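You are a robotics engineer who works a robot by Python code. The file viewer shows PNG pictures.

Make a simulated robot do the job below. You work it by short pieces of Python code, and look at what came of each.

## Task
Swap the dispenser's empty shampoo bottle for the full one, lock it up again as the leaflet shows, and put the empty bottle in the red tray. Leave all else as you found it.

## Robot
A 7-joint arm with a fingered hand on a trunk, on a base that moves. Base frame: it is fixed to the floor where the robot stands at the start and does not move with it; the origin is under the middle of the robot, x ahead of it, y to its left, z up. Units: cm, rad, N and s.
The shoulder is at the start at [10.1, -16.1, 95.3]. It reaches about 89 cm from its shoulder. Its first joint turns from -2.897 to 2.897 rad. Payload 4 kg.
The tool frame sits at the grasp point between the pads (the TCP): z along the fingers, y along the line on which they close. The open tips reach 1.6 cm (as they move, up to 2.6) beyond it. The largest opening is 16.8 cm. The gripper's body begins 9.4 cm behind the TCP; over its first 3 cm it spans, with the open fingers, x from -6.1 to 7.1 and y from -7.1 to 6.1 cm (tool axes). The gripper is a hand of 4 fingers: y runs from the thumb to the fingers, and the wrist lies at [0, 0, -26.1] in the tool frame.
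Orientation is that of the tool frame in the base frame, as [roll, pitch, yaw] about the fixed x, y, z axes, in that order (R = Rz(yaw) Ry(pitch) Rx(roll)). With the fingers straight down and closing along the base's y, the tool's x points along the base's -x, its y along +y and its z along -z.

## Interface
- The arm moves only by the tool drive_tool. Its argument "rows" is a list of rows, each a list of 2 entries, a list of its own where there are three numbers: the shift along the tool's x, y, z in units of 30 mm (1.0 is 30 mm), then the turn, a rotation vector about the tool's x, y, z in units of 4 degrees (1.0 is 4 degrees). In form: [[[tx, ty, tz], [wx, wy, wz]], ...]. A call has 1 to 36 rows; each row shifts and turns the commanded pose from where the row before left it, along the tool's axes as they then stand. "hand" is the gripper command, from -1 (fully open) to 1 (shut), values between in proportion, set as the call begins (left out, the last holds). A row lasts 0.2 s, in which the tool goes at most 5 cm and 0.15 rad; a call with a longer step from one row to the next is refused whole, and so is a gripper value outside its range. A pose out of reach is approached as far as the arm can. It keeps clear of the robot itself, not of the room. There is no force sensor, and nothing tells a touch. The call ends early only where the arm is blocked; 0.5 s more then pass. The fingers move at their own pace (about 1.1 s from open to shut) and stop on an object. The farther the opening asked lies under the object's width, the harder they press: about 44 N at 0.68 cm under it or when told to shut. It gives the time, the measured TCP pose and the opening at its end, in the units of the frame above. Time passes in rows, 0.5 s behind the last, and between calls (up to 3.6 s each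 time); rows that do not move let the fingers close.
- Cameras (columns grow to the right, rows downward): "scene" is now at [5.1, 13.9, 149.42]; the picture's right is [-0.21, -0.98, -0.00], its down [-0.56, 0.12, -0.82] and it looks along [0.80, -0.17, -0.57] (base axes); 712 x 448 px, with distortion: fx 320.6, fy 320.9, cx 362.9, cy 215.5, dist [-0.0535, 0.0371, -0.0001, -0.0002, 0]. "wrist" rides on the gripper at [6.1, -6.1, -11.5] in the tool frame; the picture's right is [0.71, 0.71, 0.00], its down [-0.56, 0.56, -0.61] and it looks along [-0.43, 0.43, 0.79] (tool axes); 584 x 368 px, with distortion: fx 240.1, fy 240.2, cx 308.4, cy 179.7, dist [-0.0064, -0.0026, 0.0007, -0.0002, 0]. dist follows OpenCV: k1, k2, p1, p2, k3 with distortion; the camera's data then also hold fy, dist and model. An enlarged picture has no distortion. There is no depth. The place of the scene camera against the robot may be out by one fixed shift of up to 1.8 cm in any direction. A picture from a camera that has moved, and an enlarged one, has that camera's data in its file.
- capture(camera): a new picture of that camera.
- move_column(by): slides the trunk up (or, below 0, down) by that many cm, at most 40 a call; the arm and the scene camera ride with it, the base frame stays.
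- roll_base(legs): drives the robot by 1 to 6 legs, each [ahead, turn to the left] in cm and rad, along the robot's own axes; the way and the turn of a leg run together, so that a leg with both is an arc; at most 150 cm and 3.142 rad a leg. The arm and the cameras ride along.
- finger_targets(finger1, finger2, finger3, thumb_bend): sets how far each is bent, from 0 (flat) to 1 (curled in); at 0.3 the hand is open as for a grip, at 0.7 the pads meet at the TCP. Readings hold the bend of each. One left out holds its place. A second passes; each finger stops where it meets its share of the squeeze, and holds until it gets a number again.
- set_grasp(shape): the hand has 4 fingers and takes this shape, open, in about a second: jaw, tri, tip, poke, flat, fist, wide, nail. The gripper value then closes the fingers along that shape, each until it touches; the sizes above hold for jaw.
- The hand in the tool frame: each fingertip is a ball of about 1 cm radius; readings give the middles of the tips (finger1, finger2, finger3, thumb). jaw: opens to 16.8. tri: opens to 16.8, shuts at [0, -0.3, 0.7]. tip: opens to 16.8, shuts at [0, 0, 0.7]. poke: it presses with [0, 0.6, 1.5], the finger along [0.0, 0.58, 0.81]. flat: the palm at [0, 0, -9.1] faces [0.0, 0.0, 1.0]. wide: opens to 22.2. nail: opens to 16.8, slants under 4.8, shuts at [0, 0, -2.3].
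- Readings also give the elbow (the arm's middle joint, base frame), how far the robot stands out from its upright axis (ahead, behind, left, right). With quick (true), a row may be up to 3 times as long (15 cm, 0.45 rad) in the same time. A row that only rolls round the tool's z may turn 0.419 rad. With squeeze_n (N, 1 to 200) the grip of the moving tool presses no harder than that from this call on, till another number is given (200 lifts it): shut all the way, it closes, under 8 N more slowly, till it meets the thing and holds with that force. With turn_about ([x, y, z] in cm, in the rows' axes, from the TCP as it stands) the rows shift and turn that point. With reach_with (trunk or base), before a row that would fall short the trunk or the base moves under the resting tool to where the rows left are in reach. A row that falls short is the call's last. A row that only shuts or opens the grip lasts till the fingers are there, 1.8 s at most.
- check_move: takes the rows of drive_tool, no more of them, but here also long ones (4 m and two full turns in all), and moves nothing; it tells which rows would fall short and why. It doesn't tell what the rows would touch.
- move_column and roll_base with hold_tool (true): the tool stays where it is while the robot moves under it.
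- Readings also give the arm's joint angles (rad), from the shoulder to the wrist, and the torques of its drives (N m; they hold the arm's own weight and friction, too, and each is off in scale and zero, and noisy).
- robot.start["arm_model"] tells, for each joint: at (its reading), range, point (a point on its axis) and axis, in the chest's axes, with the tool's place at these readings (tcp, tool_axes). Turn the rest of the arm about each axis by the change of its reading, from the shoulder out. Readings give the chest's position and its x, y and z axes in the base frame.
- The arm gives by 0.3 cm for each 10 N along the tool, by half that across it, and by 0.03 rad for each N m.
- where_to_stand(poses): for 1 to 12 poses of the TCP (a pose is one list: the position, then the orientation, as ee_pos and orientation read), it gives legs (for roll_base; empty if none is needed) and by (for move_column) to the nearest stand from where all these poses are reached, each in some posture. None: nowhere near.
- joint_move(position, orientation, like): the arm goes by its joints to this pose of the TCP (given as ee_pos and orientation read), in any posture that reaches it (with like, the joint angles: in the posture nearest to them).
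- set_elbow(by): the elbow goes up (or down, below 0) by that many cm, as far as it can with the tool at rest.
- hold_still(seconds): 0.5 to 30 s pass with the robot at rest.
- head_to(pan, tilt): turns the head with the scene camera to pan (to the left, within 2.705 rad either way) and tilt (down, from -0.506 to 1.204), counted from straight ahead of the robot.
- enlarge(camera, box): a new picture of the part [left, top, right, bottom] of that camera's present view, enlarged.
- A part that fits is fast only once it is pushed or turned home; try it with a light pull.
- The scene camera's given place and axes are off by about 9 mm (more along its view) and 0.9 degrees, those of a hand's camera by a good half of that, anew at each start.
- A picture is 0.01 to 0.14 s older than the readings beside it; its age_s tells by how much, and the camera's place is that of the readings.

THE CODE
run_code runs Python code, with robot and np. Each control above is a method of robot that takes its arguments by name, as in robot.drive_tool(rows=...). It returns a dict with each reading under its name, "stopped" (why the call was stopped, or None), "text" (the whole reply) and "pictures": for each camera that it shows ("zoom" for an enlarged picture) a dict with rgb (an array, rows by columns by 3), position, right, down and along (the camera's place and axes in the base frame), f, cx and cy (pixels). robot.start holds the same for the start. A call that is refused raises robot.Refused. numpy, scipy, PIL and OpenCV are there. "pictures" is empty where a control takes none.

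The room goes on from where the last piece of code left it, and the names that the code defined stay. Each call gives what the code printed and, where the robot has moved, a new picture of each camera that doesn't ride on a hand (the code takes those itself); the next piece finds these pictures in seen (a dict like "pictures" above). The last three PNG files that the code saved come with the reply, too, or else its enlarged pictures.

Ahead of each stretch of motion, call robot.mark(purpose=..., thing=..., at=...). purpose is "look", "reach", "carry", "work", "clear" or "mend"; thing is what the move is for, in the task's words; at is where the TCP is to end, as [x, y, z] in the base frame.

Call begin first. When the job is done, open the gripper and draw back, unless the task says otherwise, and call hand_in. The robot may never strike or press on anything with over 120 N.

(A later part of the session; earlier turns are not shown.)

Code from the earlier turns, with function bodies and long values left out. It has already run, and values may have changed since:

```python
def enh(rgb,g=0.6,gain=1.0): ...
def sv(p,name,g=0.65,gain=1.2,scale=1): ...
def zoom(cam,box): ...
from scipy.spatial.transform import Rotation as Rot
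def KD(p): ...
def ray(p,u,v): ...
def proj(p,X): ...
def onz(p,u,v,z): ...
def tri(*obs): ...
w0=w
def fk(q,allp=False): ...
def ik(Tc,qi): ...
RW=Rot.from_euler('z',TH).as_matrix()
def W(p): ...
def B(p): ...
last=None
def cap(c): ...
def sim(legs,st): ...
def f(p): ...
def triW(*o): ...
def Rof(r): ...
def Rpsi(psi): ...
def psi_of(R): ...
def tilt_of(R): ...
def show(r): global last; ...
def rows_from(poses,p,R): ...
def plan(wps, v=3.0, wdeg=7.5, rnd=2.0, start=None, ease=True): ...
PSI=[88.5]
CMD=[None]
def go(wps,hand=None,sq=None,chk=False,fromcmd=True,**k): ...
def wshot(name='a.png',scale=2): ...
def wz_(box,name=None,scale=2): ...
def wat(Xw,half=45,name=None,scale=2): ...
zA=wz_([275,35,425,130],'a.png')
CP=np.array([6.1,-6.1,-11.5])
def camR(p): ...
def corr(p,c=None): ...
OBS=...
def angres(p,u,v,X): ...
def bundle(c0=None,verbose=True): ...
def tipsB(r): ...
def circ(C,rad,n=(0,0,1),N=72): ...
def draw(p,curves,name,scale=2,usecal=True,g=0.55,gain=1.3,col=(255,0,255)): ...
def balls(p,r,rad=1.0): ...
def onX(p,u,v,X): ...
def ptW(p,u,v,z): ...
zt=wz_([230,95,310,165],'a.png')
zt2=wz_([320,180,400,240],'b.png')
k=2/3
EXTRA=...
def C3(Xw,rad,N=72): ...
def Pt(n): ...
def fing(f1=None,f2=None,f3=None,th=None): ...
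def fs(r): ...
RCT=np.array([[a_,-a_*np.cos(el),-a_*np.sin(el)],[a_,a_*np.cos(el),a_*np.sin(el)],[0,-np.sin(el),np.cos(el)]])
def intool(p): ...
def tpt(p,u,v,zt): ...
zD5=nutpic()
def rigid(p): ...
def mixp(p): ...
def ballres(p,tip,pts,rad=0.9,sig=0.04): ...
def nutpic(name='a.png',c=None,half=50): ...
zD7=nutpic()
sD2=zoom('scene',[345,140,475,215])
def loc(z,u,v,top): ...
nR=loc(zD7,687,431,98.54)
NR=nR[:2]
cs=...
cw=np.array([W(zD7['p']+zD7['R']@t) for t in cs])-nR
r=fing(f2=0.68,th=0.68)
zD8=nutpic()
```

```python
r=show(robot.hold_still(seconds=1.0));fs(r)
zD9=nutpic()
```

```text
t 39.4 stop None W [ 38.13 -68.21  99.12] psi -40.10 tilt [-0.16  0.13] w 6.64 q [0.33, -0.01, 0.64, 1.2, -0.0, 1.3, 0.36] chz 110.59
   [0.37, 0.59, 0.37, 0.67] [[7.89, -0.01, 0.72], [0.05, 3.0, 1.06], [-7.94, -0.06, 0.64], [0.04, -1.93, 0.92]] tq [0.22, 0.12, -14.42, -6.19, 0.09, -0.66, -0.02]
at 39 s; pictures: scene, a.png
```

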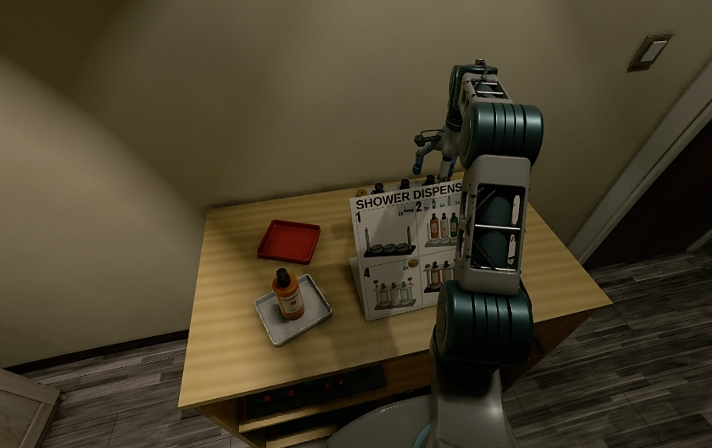

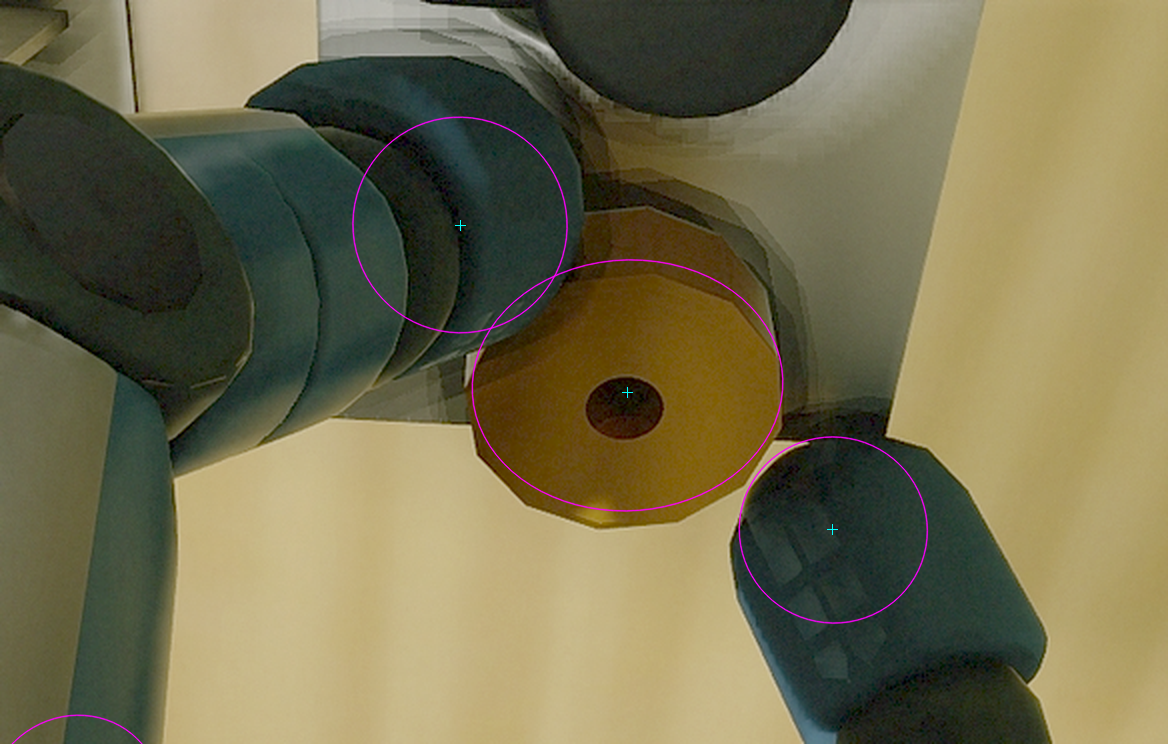

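```python
r=show(robot.hold_still(seconds=2.0));fs(r)
zD9=nutpic()
```

```text
t 41.4 stop None W [ 37.97 -68.12  99.03] psi -40.04 tilt [-0.32  0.12] w 6.58 q [0.33, -0.01, 0.64, 1.2, -0.0, 1.3, 0.36] chz 110.6
   [0.37, 0.59, 0.37, 0.67] [[7.89, -0.01, 0.72], [0.03, 3.12, 1.01], [-7.94, -0.06, 0.64], [-0.06, -1.71, 0.72]] tq [1.5, 1.06, -15.4, -7.46, 0.14, -1.3, -0.03]
at 41 s; pictures: scene, a.png
```

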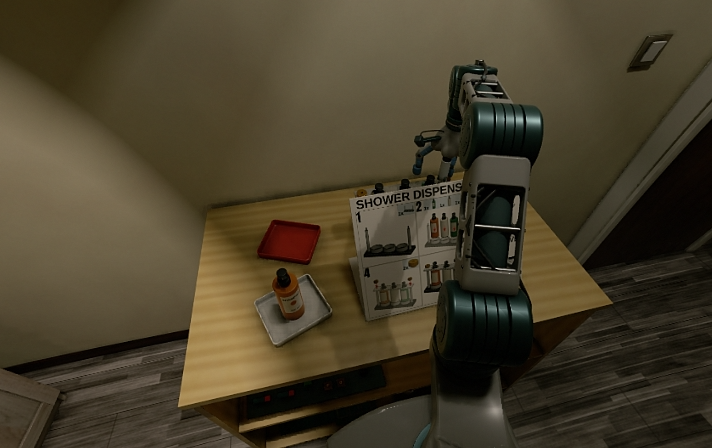

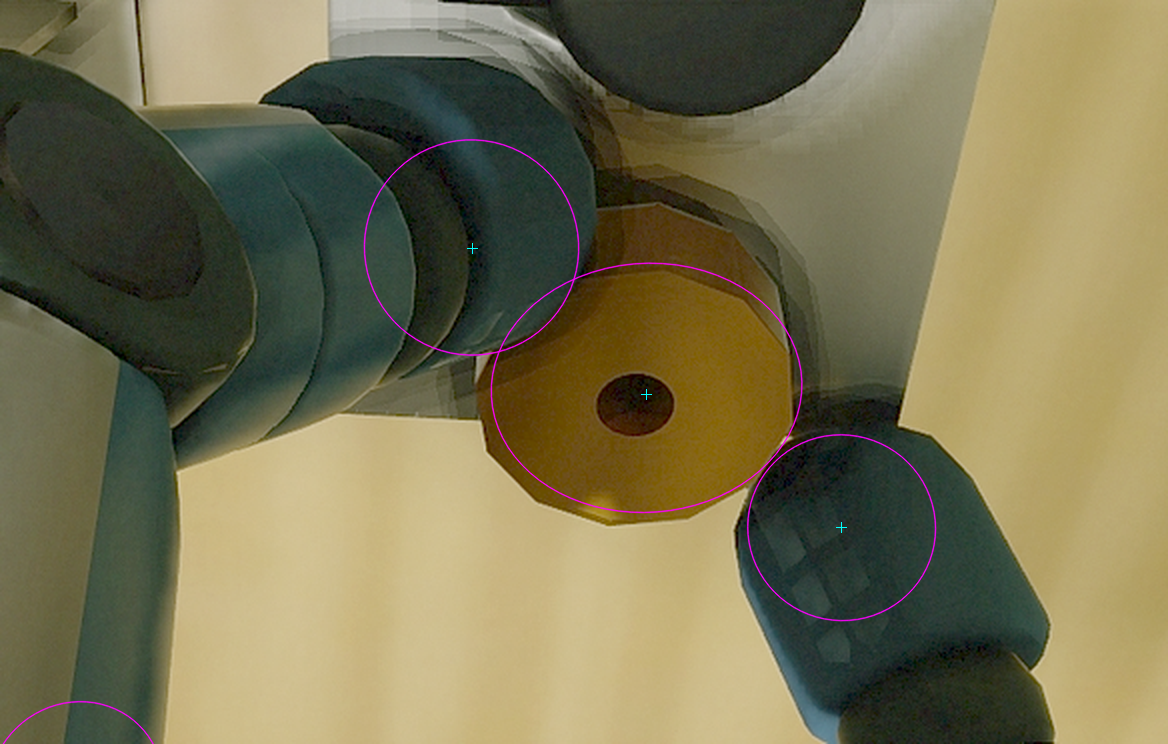

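```python
robot.mark(purpose='mend',thing='right nut',at=B([*NR,99.3]).tolist())
r=fing(f2=0.60,th=0.61)
r=go([[*NR,99.28,-37]],v=0.3,sq=10);fs(r)
r=show(robot.hold_still(seconds=0.5));fs(r)
zD10=nutpic()
```

```text
t 42.7 stop None W [ 38.14 -68.35  98.92] psi -40.04 tilt [-0.16  0.13] w 6.88 q [0.33, -0.01, 0.65, 1.2, -0.0, 1.3, 0.36] chz 110.6
   [0.37, 0.58, 0.37, 0.61] [[7.89, -0.01, 0.72], [-0.07, 3.39, 0.85], [-7.94, -0.06, 0.64], [0.06, -2.79, 0.73]] tq [0.27, 0.34, -14.51, -5.76, 0.0, 0.12, 0.02]
t 43.6 stop None W [ 38.28 -68.25  99.32] psi -37.00 tilt [-0.08  0.14] w 6.89 q [0.34, -0.02, 0.65, 1.18, -0.0, 1.31, 0.31] chz 110.6
   [0.37, 0.6, 0.37, 0.61] [[7.89, -0.01, 0.72], [0.04, 3.11, 0.69], [-7.94, -0.06, 0.64], [0.06, -2.79, 0.73]] tq [0.64, -0.02, -14.51, -5.78, 0.07, 0.18, 0.07]
t 44.1 stop None W [ 38.27 -68.26  99.32] psi -37.00 tilt [-0.08  0.14] w 6.89 q [0.34, -0.02, 0.65, 1.18, -0.0, 1.31, 0.31] chz 110.6
   [0.37, 0.6, 0.37, 0.61] [[7.89, -0.01, 0.72], [0.04, 3.11, 0.69], [-7.94, -0.06, 0.64], [0.06, -2.79, 0.73]] tq [-0.11, 0.21, -14.27, -5.87, -0.02, 0.08, 0.06]
at 44 s; pictures: scene, a.png
```

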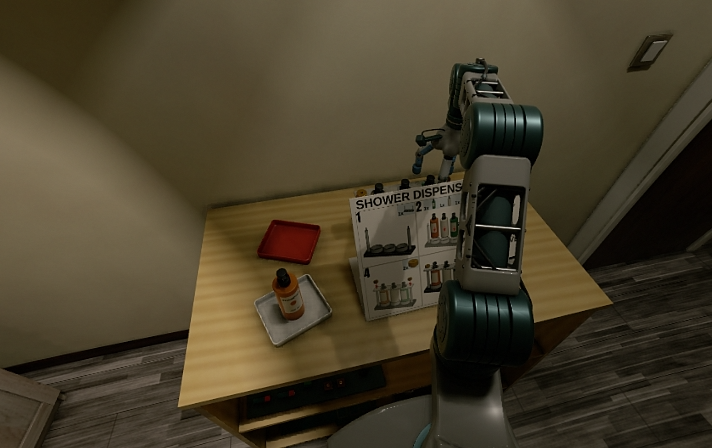

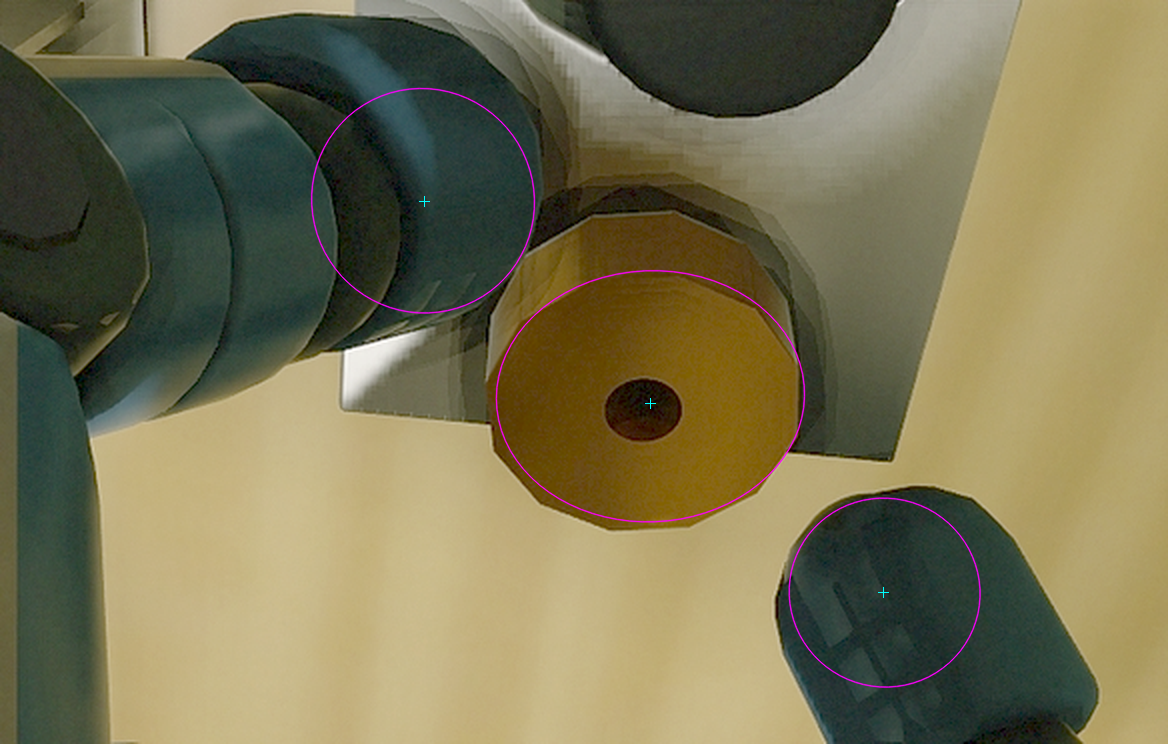

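```python
robot.mark(purpose='work',thing='right nut',at=B([*NR,99.3]).tolist())
r=fing(f2=0.68,th=0.665)
r=show(robot.hold_still(seconds=0.7));fs(r)
zD11=nutpic()
```

```text
t 45.3 stop None W [ 38.08 -68.07  99.2 ] psi -37.12 tilt [-0.27  0.27] w 6.58 q [0.34, -0.02, 0.65, 1.19, -0.0, 1.31, 0.31] chz 110.59
   [0.37, 0.63, 0.37, 0.66] [[7.89, -0.01, 0.72], [0.0, 2.31, 0.82], [-7.94, -0.06, 0.64], [-0.02, -1.67, 0.68]] tq [1.18, 0.58, -15.53, -7.41, 0.15, -1.45, 0.04]
t 46.0 stop None W [ 38.06 -68.06  99.2 ] psi -37.12 tilt [-0.27  0.27] w 6.58 q [0.34, -0.02, 0.65, 1.19, -0.0, 1.31, 0.31] chz 110.6
   [0.37, 0.63, 0.37, 0.66] [[7.89, -0.01, 0.72], [-0.03, 2.31, 1.07], [-7.94, -0.06, 0.64], [-0.02, -1.67, 0.68]] tq [1.3, 0.62, -15.45, -7.4, 0.16, -1.53, 0.05]
at 46 s; pictures: scene, a.png
```

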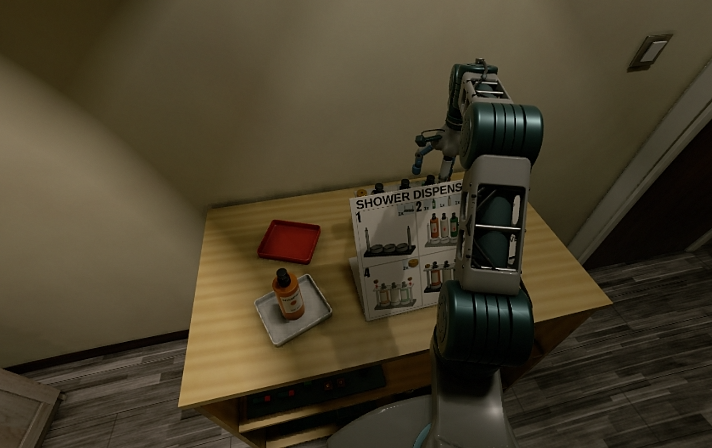

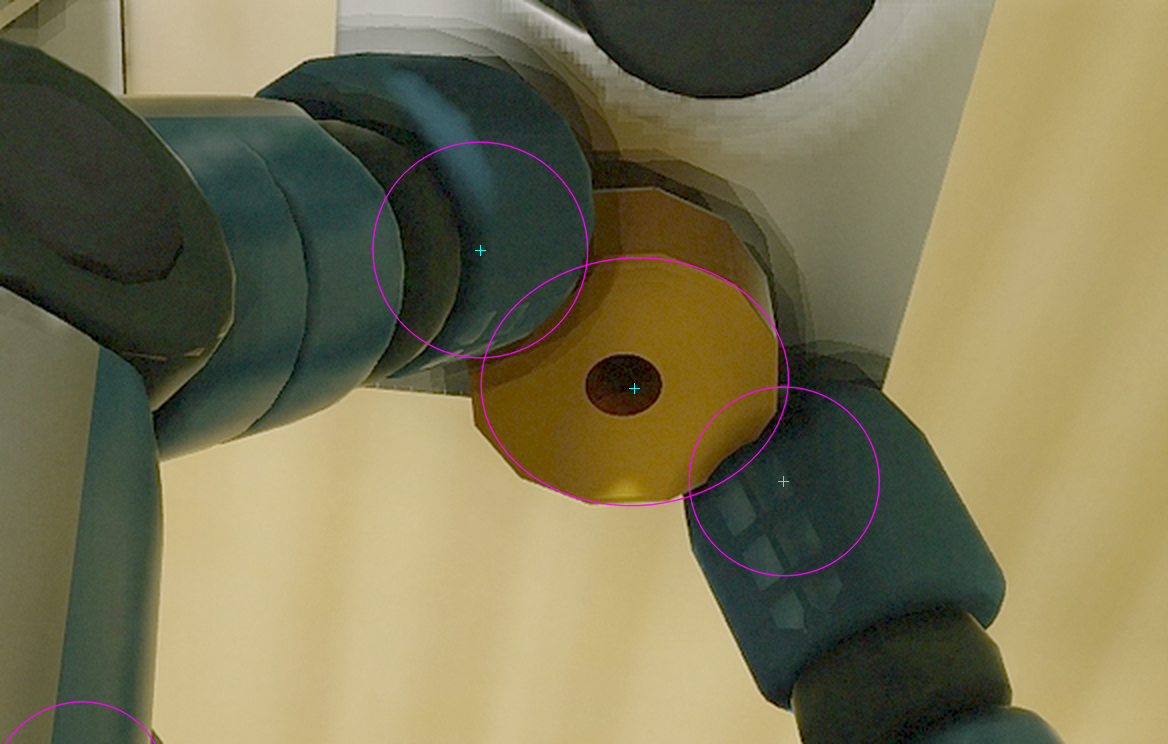

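```python
def arc(c,z0,z1,psi0,psi1,off=0.0,step=12):
    n=max(1,int(np.ceil(abs(psi1-psi0)/step)))
    out=[]
    for t in np.linspace(0,1,n+1)[1:]:
        ps=psi0+(psi1-psi0)*t;a=np.radians(ps)
        out.append([c[0]-off*np.cos(a),c[1]-off*np.sin(a),z0+(z1-z0)*t,ps])
    return out
def path(pts,**kw):
    # exact poses, one row each
    p,R=CMD[0];poses=[(B(q[:3]),Rpsi(q[3])) for q in pts]
    rows=rows_from(poses,p,R)
    r=show(robot.drive_tool(rows=rows,**kw));fs(r)
    if r['stopped']: print(r['text']);CMD[0]=None
    else: CMD[0]=poses[-1]
    PSI[0]=pts[-1][3];return r
c_=np.array([38.2,-68.3])
r=path(arc(c_,99.25,99.25,-37,-36.9,0.27)+arc(c_,99.25,99.28,-37,53,0.27,step=7.5))
zE=nutpic();wshot('b.png')
```

```text
t 49.2 stop None W [ 38.05 -68.67  99.27] psi 53.12 tilt [ 0.11 -0.04] w 6.71 q [0.52, -0.25, 0.66, 1.17, -0.01, 1.31, -1.21] chz 110.6
   [0.37, 0.62, 0.37, 0.65] [[7.89, -0.01, 0.72], [-0.03, 2.31, 1.07], [-7.94, -0.06, 0.64], [-0.03, -2.35, 0.83]] tq [0.83, 1.15, -14.46, -5.77, 0.26, 0.12, 0.02]
at 49 s; pictures: scene, a.png, b.png
```

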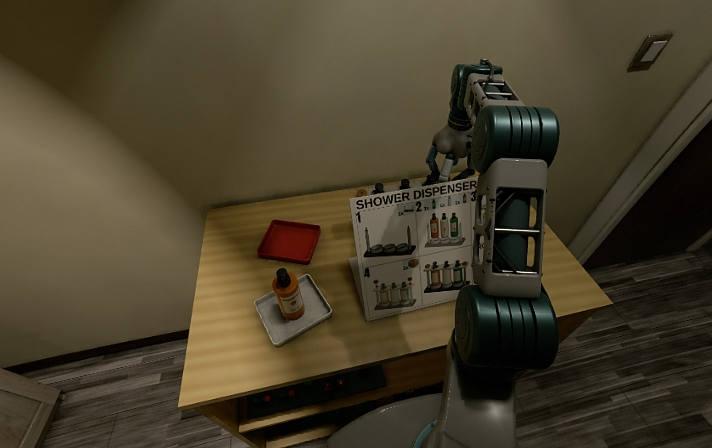

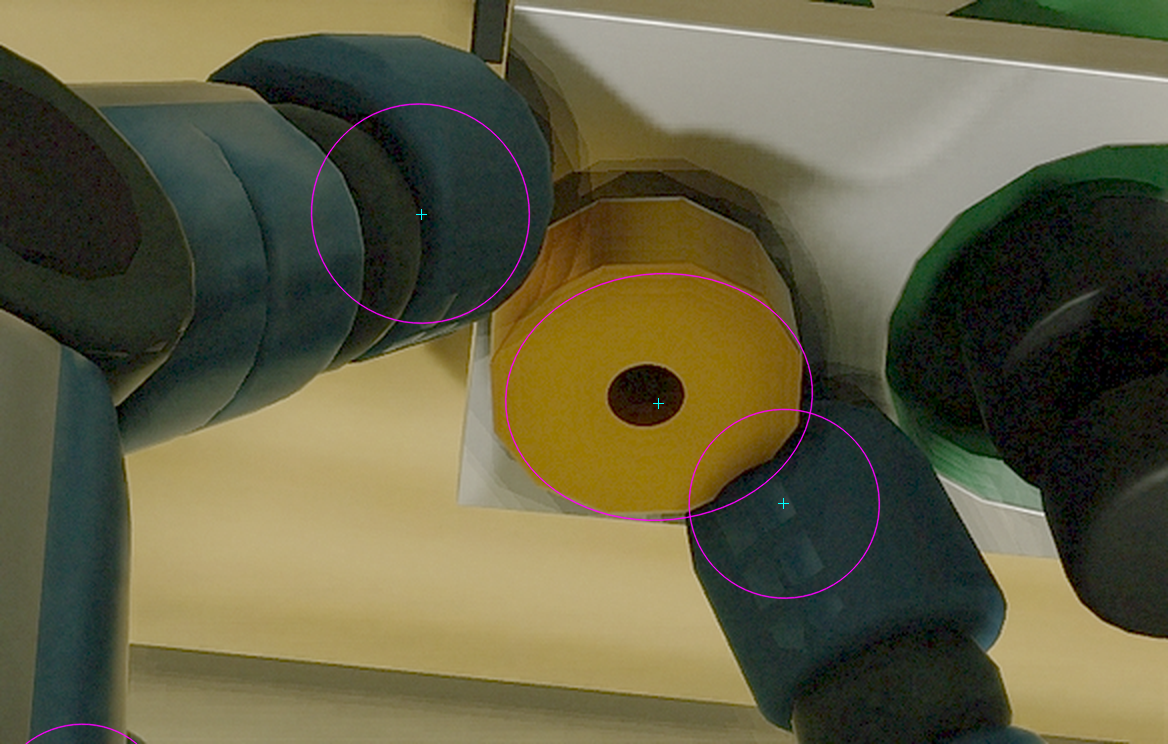

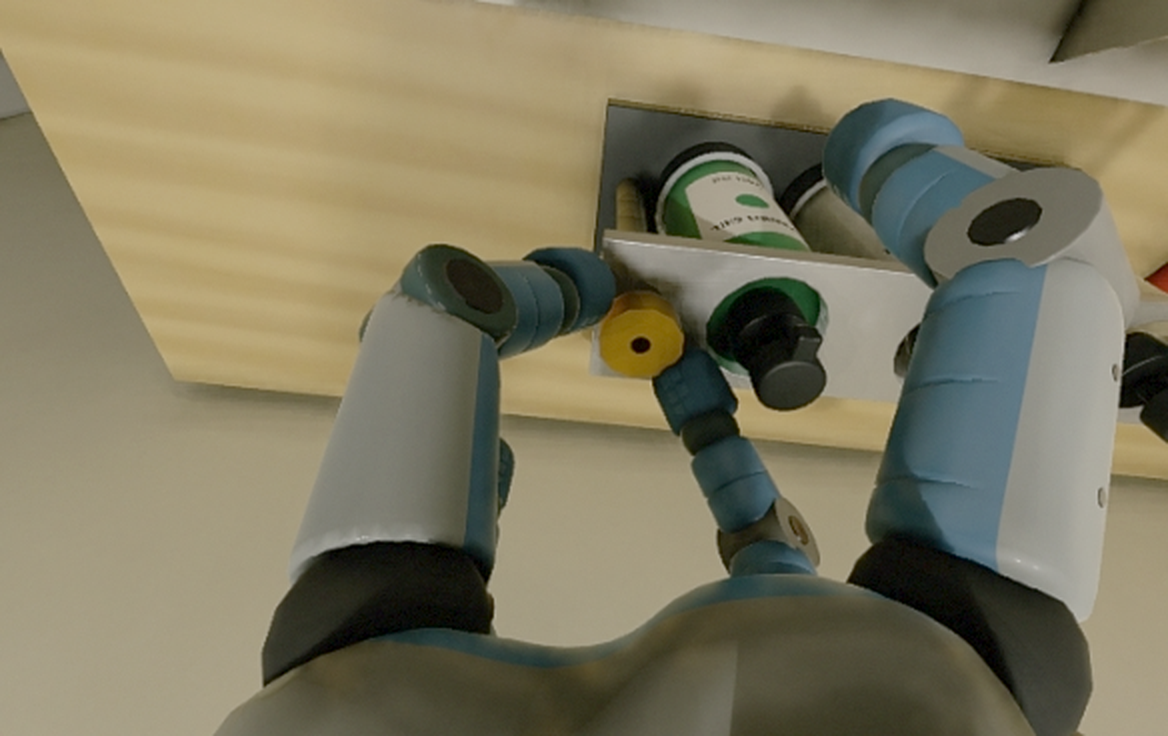

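```python
def nuth(z,hole,cF,cB,side=1,verbose=True):
    # corners front/back of the bar's end; side=+1: right end
    it=intool(z);out=[]
    zt=z['p'][2]-96.9
    a=onz(it,cF[0]/2,cF[1]/2,zt);b=onz(it,cB[0]/2,cB[1]/2,zt);wd=np.linalg.norm(a-b)
    cam=it['position'];k_=5.58/wd;a=cam+(a-cam)*k_;b=cam+(b-cam)*k_
    e=(b-a)/5.58;n=np.array([e[1],-e[0],0])*side
    pin=(a+b)/2+n*1.50
    o,d=ray(it,hole[0]/2,hole[1]/2);t=((pin-o)[:2]@d[:2])/(d[:2]@d[:2]);X=o+d*t
    if verbose: print('w %.3f h %.3f miss %.3f'%(wd,pin[2]-X[2],np.linalg.norm((X-pin)[:2])),'pin tool',pin,'W',W(z['p']+z['R']@pin))
    return pin[2]-X[2],pin
nuth(zD5,(648,397),(346,404),(904,442))
nuth(zD7,(687,431),(385,438),(938,467))
nuth(zD8,(626,408),(328,417),(886,446))
nuth(zD10,(643,409),(341,409),(891,461))
nuth(zE,(646,395),(514,8),(457,503))
nuth(zA,(373,567),(163,463),(417,713))
zE2=wat(nR,28,'a.png')
```

```text
w 5.614 h 1.613 miss 0.002 pin tool [0.07 0.   2.15] W [ 37.73 -67.94  96.99]
w 5.607 h 1.619 miss 0.003 pin tool [0.15 0.55 2.11] W [ 38.22 -68.25  96.97]
w 5.636 h 1.616 miss 0.002 pin tool [-0.07  0.09  2.07] W [ 38.12 -68.37  97.04]
w 5.613 h 1.606 miss 0.007 pin tool [-0.12 -0.04  2.34] W [ 38.17 -68.33  96.98]
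w 5.557 h 1.609 miss 0.020 pin tool [0.02 0.31 2.43] W [ 38.23 -68.41  96.84]
w 5.573 h 1.672 miss 0.006 pin tool [ 0.14  1.38 15.64] W [ 37.6  -68.02  96.86]
at 49 s; pictures: a.png
```

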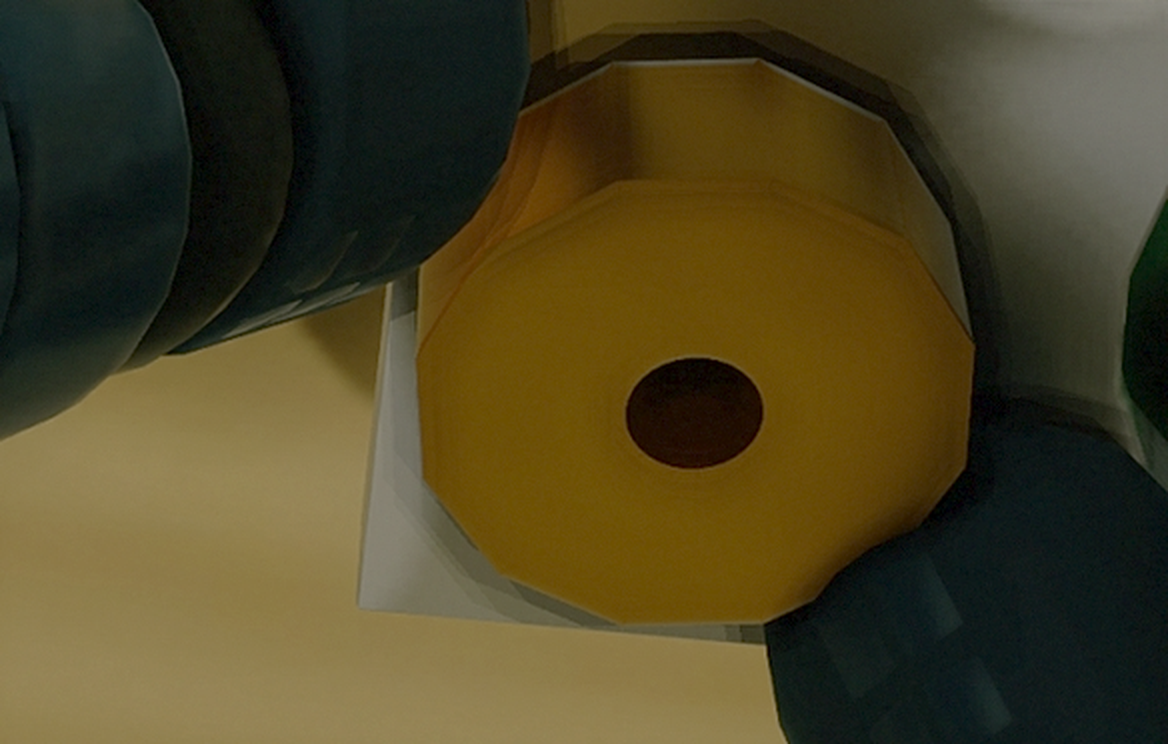

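```python
c_=np.array([38.24,-68.38]);nR=np.r_[c_,98.55]
r=path([[*c_,99.25,53]])
r=show(robot.drive_tool(rows=[[[0,0,0],[0,0,0]]],hand=1.0,squeeze_n=12));fs(r)
r=show(robot.hold_still(seconds=0.5));fs(r)
zE3=nutpic();wshot('b.png')
```

```text
t 50.0 stop None W [ 38.11 -68.58  99.29] psi 52.95 tilt [0.02 0.03] w 6.6 q [0.51, -0.25, 0.66, 1.16, -0.0, 1.32, -1.21] chz 110.6
   [0.37, 0.63, 0.37, 0.66] [[7.89, -0.01, 0.72], [-0.03, 2.31, 1.07], [-7.94, -0.06, 0.64], [-0.05, -1.81, 0.73]] tq [-0.11, -0.04, -14.68, -5.98, -0.01, -0.35, 0.01]
t 50.9 stop None W [ 38.15 -68.54  99.26] psi 52.95 tilt [0.09 0.12] w 1.13 q [0.51, -0.25, 0.66, 1.16, -0.0, 1.32, -1.21] chz 110.59
   [0.22, 0.64, 0.22, 0.66] [[10.41, 0.07, 0.08], [0.03, 2.14, 1.02], [-10.41, 0.02, 0.11], [0.01, -1.82, 0.71]] tq [0.14, 0.16, -15.12, -6.65, -0.08, -0.27, 0.01]
t 51.4 stop None W [ 38.15 -68.54  99.26] psi 52.95 tilt [0.09 0.12] w 1.13 q [0.51, -0.25, 0.66, 1.16, -0.0, 1.32, -1.21] chz 110.6
   [0.26, 0.64, 0.26, 0.66] [[9.78, 0.04, 0.43], [0.03, 2.14, 1.02], [-9.75, -0.02, 0.38], [0.01, -1.82, 0.71]] tq [-0.32, 0.31, -14.91, -6.36, 0.02, -0.3, -0.03]
at 51 s; pictures: scene, a.png, b.png
```

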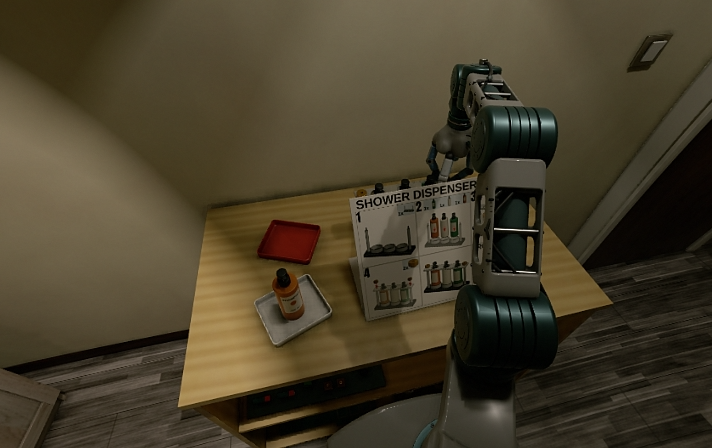

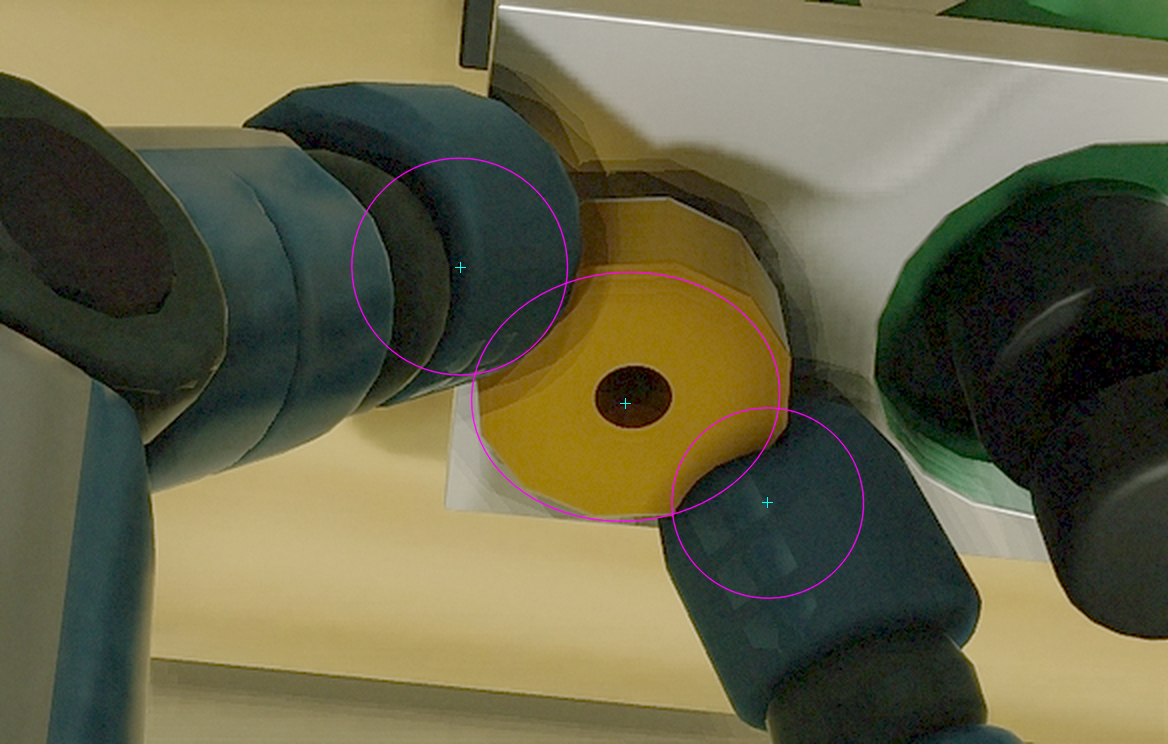

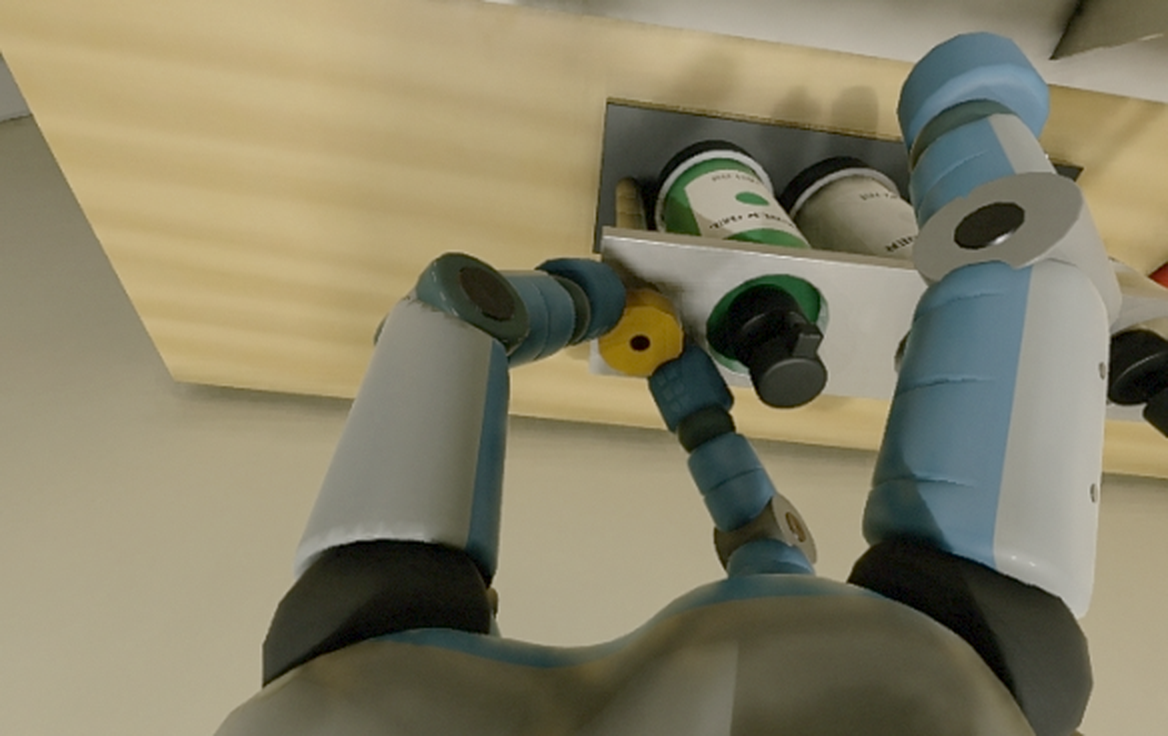

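```python
r=show(robot.hold_still(seconds=0.5));fs(r)
r=path([[*c_,99.45,53],[*c_,99.65,53]])
zE4=nutpic()
```

```text
t 51.9 stop None W [ 38.15 -68.54  99.26] psi 52.95 tilt [0.09 0.12] w 1.13 q [0.51, -0.25, 0.66, 1.16, -0.0, 1.32, -1.21] chz 110.6
   [0.27, 0.64, 0.27, 0.66] [[9.81, -0.03, 0.47], [0.03, 2.14, 1.02], [-9.81, 0.0, 0.54], [0.01, -1.82, 0.71]] tq [0.06, 0.18, -15.11, -6.51, -0.07, -0.34, 0.02]
t 52.5 stop None W [ 38.18 -68.51  99.28] psi 53.07 tilt [-0.16  0.08] w 1.12 q [0.51, -0.24, 0.66, 1.15, -0.0, 1.33, -1.21] chz 110.58
   [0.27, 0.64, 0.27, 0.66] [[9.81, -0.03, 0.47], [0.03, 2.14, 1.02], [-9.81, 0.0, 0.54], [0.01, -1.82, 0.71]] tq [-0.79, 0.71, -18.11, -8.45, -0.04, -0.59, -0.03]
at 53 s; pictures: scene, a.png
```

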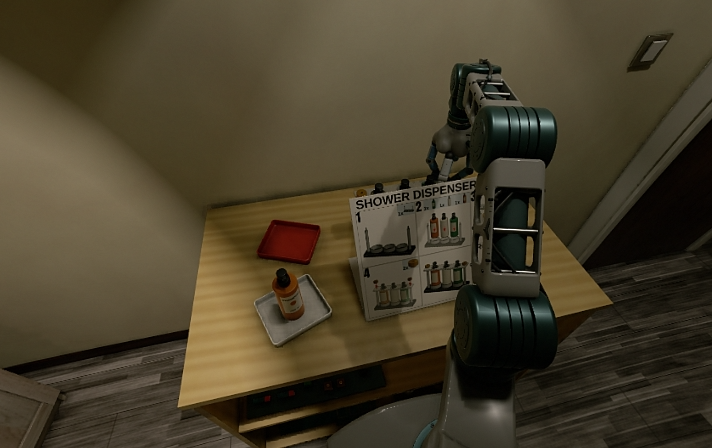

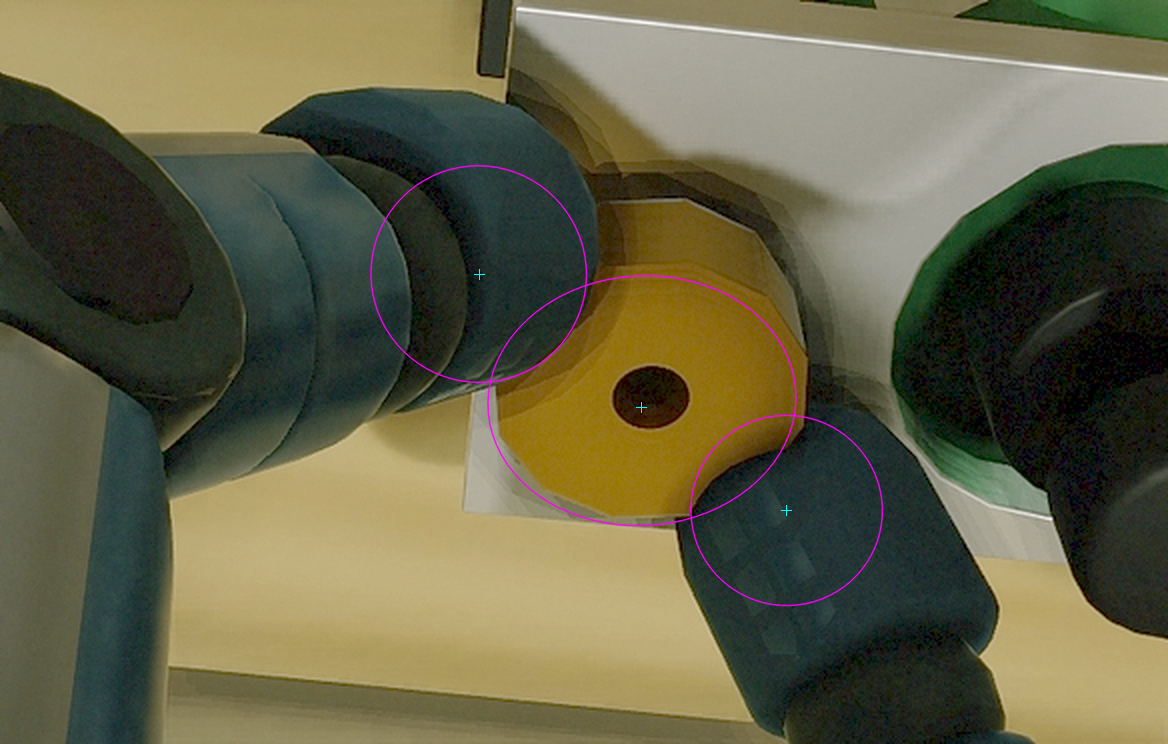

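```python
r=path([[*c_,99.3,53]])
r=fing(0.37,0.61,0.37,0.61)
c_=np.array([38.27,-68.33])
r=path([[*c_,99.4,ps] for ps in (47,33,15,-3,-21,-37,-45)])
zF1=nutpic()
```

```text
t 53.0 stop None W [ 38.11 -68.61  99.18] psi 53.01 tilt [-0.07  0.01] w 1.13 q [0.51, -0.25, 0.66, 1.16, -0.0, 1.32, -1.21] chz 110.6
   [0.27, 0.64, 0.27, 0.66] [[9.81, -0.03, 0.47], [0.03, 2.14, 1.02], [-9.81, 0.0, 0.54], [0.01, -1.82, 0.71]] tq [0.05, -0.08, -15.76, -6.7, -0.12, -0.52, 0.05]
t 54.2 stop None W [ 38.15 -68.5   99.35] psi 53.01 tilt [-0.07  0.01] w 8.42 q [0.51, -0.24, 0.66, 1.15, -0.0, 1.32, -1.21] chz 110.6
   [0.29, 0.6, 0.3, 0.61] [[9.47, 0.04, 0.56], [0.06, 2.97, 0.86], [-9.39, -0.06, 0.5], [-0.02, -2.86, 0.59]] tq [0.34, 0.3, -14.68, -5.93, -0.02, 0.02, 0.01]
t 56.2 stop None W [ 38.24 -68.47  99.25] psi -44.97 tilt [-0.02 -0.06] w 7.2 q [0.3, 0.04, 0.65, 1.18, 0.01, 1.31, 0.42] chz 110.6
   [0.35, 0.61, 0.37, 0.61] [[8.18, 0.08, 0.54], [-0.01, 2.77, 0.73], [-8.05, 0.04, 0.74], [-0.02, -2.86, 0.59]] tq [0.49, 0.15, -14.57, -5.76, -0.08, 0.02, -0.02]
at 56 s; pictures: scene, a.png
```

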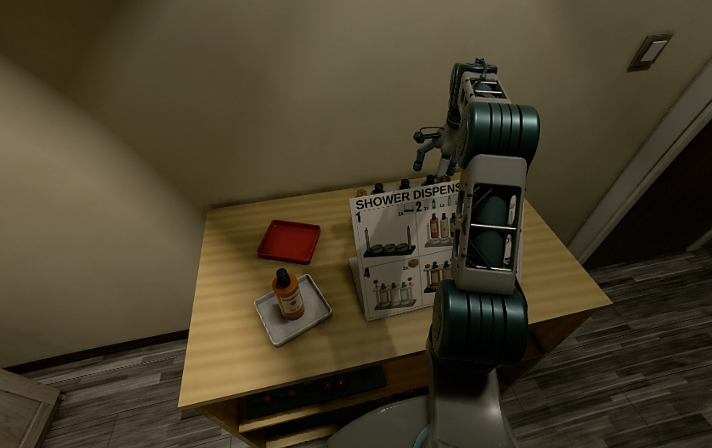

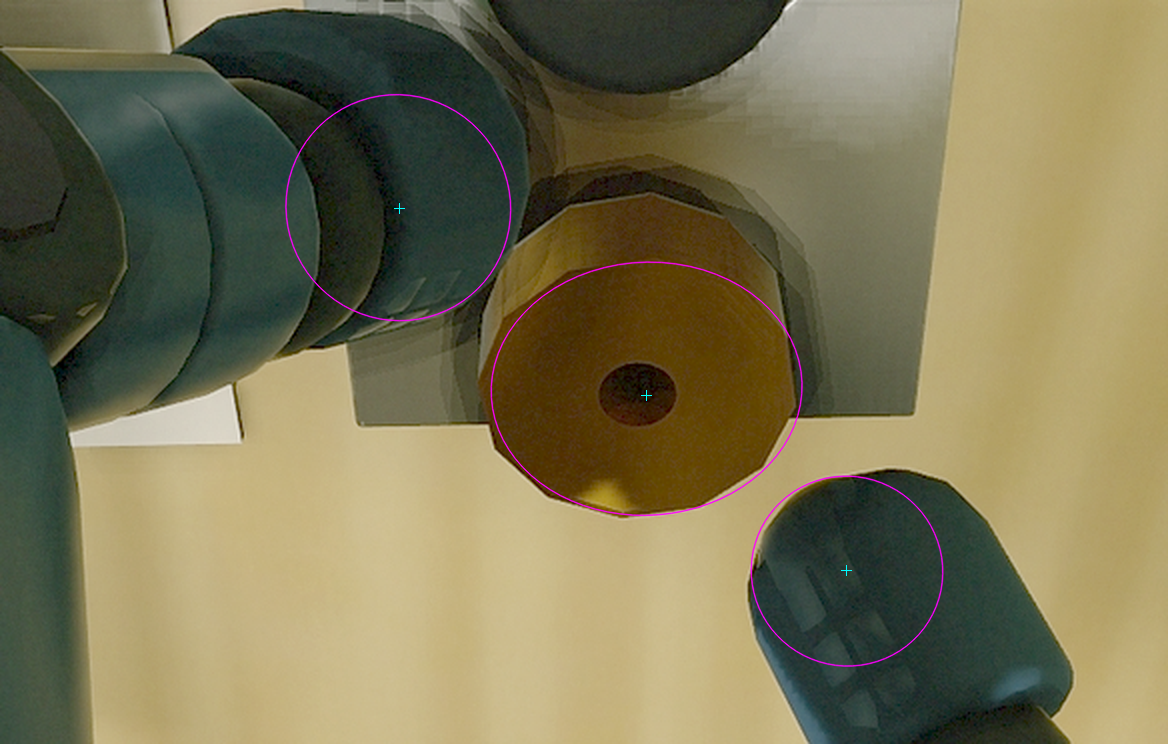

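```python
def facets(z,hole,pts,top=98.55):
    c=tpt(z,hole[0]/2,hole[1]/2,z['p'][2]-top)
    cw=np.array([RW.T@z['R']@(tpt(z,u/2,v/2,z['p'][2]-top)-c) for u,v in pts]);a=np.arctan2(cw[:,1],cw[:,0])
    m=np.degrees(np.angle(np.exp(12j*a).mean()))/12%30;print('corner angle',round(m,1),np.degrees(a)%30);return m
nuth(zF1,(637,394),(358,425),(915,415))
facets(zF1,(637,394),[(479,381),(493,447),(548,497),(622,517),(700,507),(762,467),(796,402)])
facets(zD10,(643,409),[(487,383),(494,450),(540,503),(610,530),(689,527),(757,493),(798,433)])
facets(zE,(646,395),[(492,364),(495,432),(538,486),(604,513),(685,513),(800,425),(802,355)])
sD3=zoom('scene',[345,140,475,215]);sv(sD3,'c.png',scale=2)
```

```text
w 5.581 h 1.652 miss 0.020 pin tool [ 0.03 -0.11  2.35] W [ 38.18 -68.37  96.9 ]
corner angle 25.4 [24.49 24.73 25.79 25.58 25.51 24.95 26.71]
corner angle 26.8 [26.62 27.06 27.14 26.64 26.59 26.35 27.42]
corner angle 25.0 [24.44 25.36 25.46 23.9  24.87 24.87 26.11]
at 56 s; pictures: c.png
```

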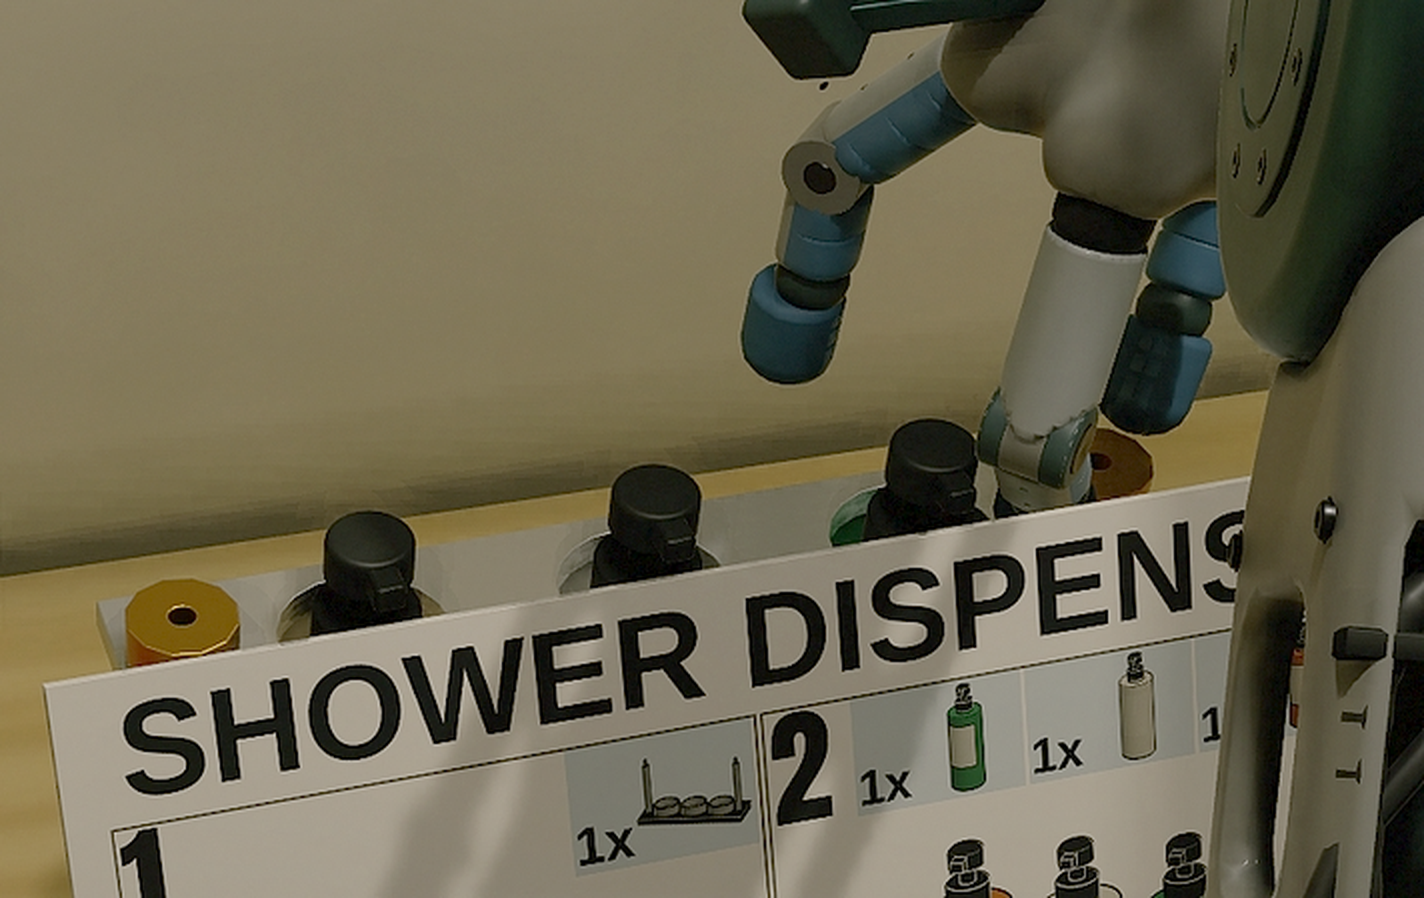

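```python
c_=np.array([38.2,-68.3]);nR=np.r_[c_,98.57]
a=np.radians(-45)
r=path([[c_[0]-.12*np.cos(a),c_[1]-.12*np.sin(a),99.38,-45]],squeeze_n=24)
r=fing(f2=0.70,th=0.66)
r=show(robot.hold_still(seconds=0.5));fs(r)
zF2=nutpic()
```

```text
t 56.8 stop None W [ 38.18 -68.22  99.33] psi -44.85 tilt [ 0.02 -0.1 ] w 6.88 q [0.3, 0.04, 0.64, 1.19, 0.01, 1.31, 0.42] chz 110.6
   [0.37, 0.61, 0.37, 0.61] [[7.87, 0.1, 0.59], [-0.01, 2.77, 0.73], [-7.97, -0.02, 0.69], [-0.02, -2.86, 0.59]] tq [-0.31, 0.4, -14.2, -5.73, 0.06, 0.04, 0.02]
t 58.0 stop None W [ 37.96 -68.19  99.4 ] psi -44.74 tilt [-0.06 -0.02] w 6.56 q [0.3, 0.04, 0.64, 1.2, 0.01, 1.31, 0.42] chz 110.59
   [0.37, 0.62, 0.37, 0.65] [[7.87, 0.1, 0.59], [-0.02, 2.17, 1.26], [-7.97, -0.02, 0.69], [0.03, -1.8, 0.56]] tq [1.59, 0.95, -14.1, -6.03, 0.24, -0.75, 0.03]
t 58.5 stop None W [ 38.05 -68.21  99.4 ] psi -44.74 tilt [-0.06 -0.02] w 6.59 q [0.3, 0.04, 0.64, 1.19, 0.0, 1.31, 0.42] chz 110.6
   [0.37, 0.62, 0.37, 0.65] [[7.87, 0.1, 0.59], [-0.02, 2.17, 1.26], [-7.97, -0.02, 0.69], [-0.01, -1.61, 0.39]] tq [1.74, 1.04, -13.04, -6.24, 0.14, -0.55, 0.1]
at 59 s; pictures: scene, a.png
```

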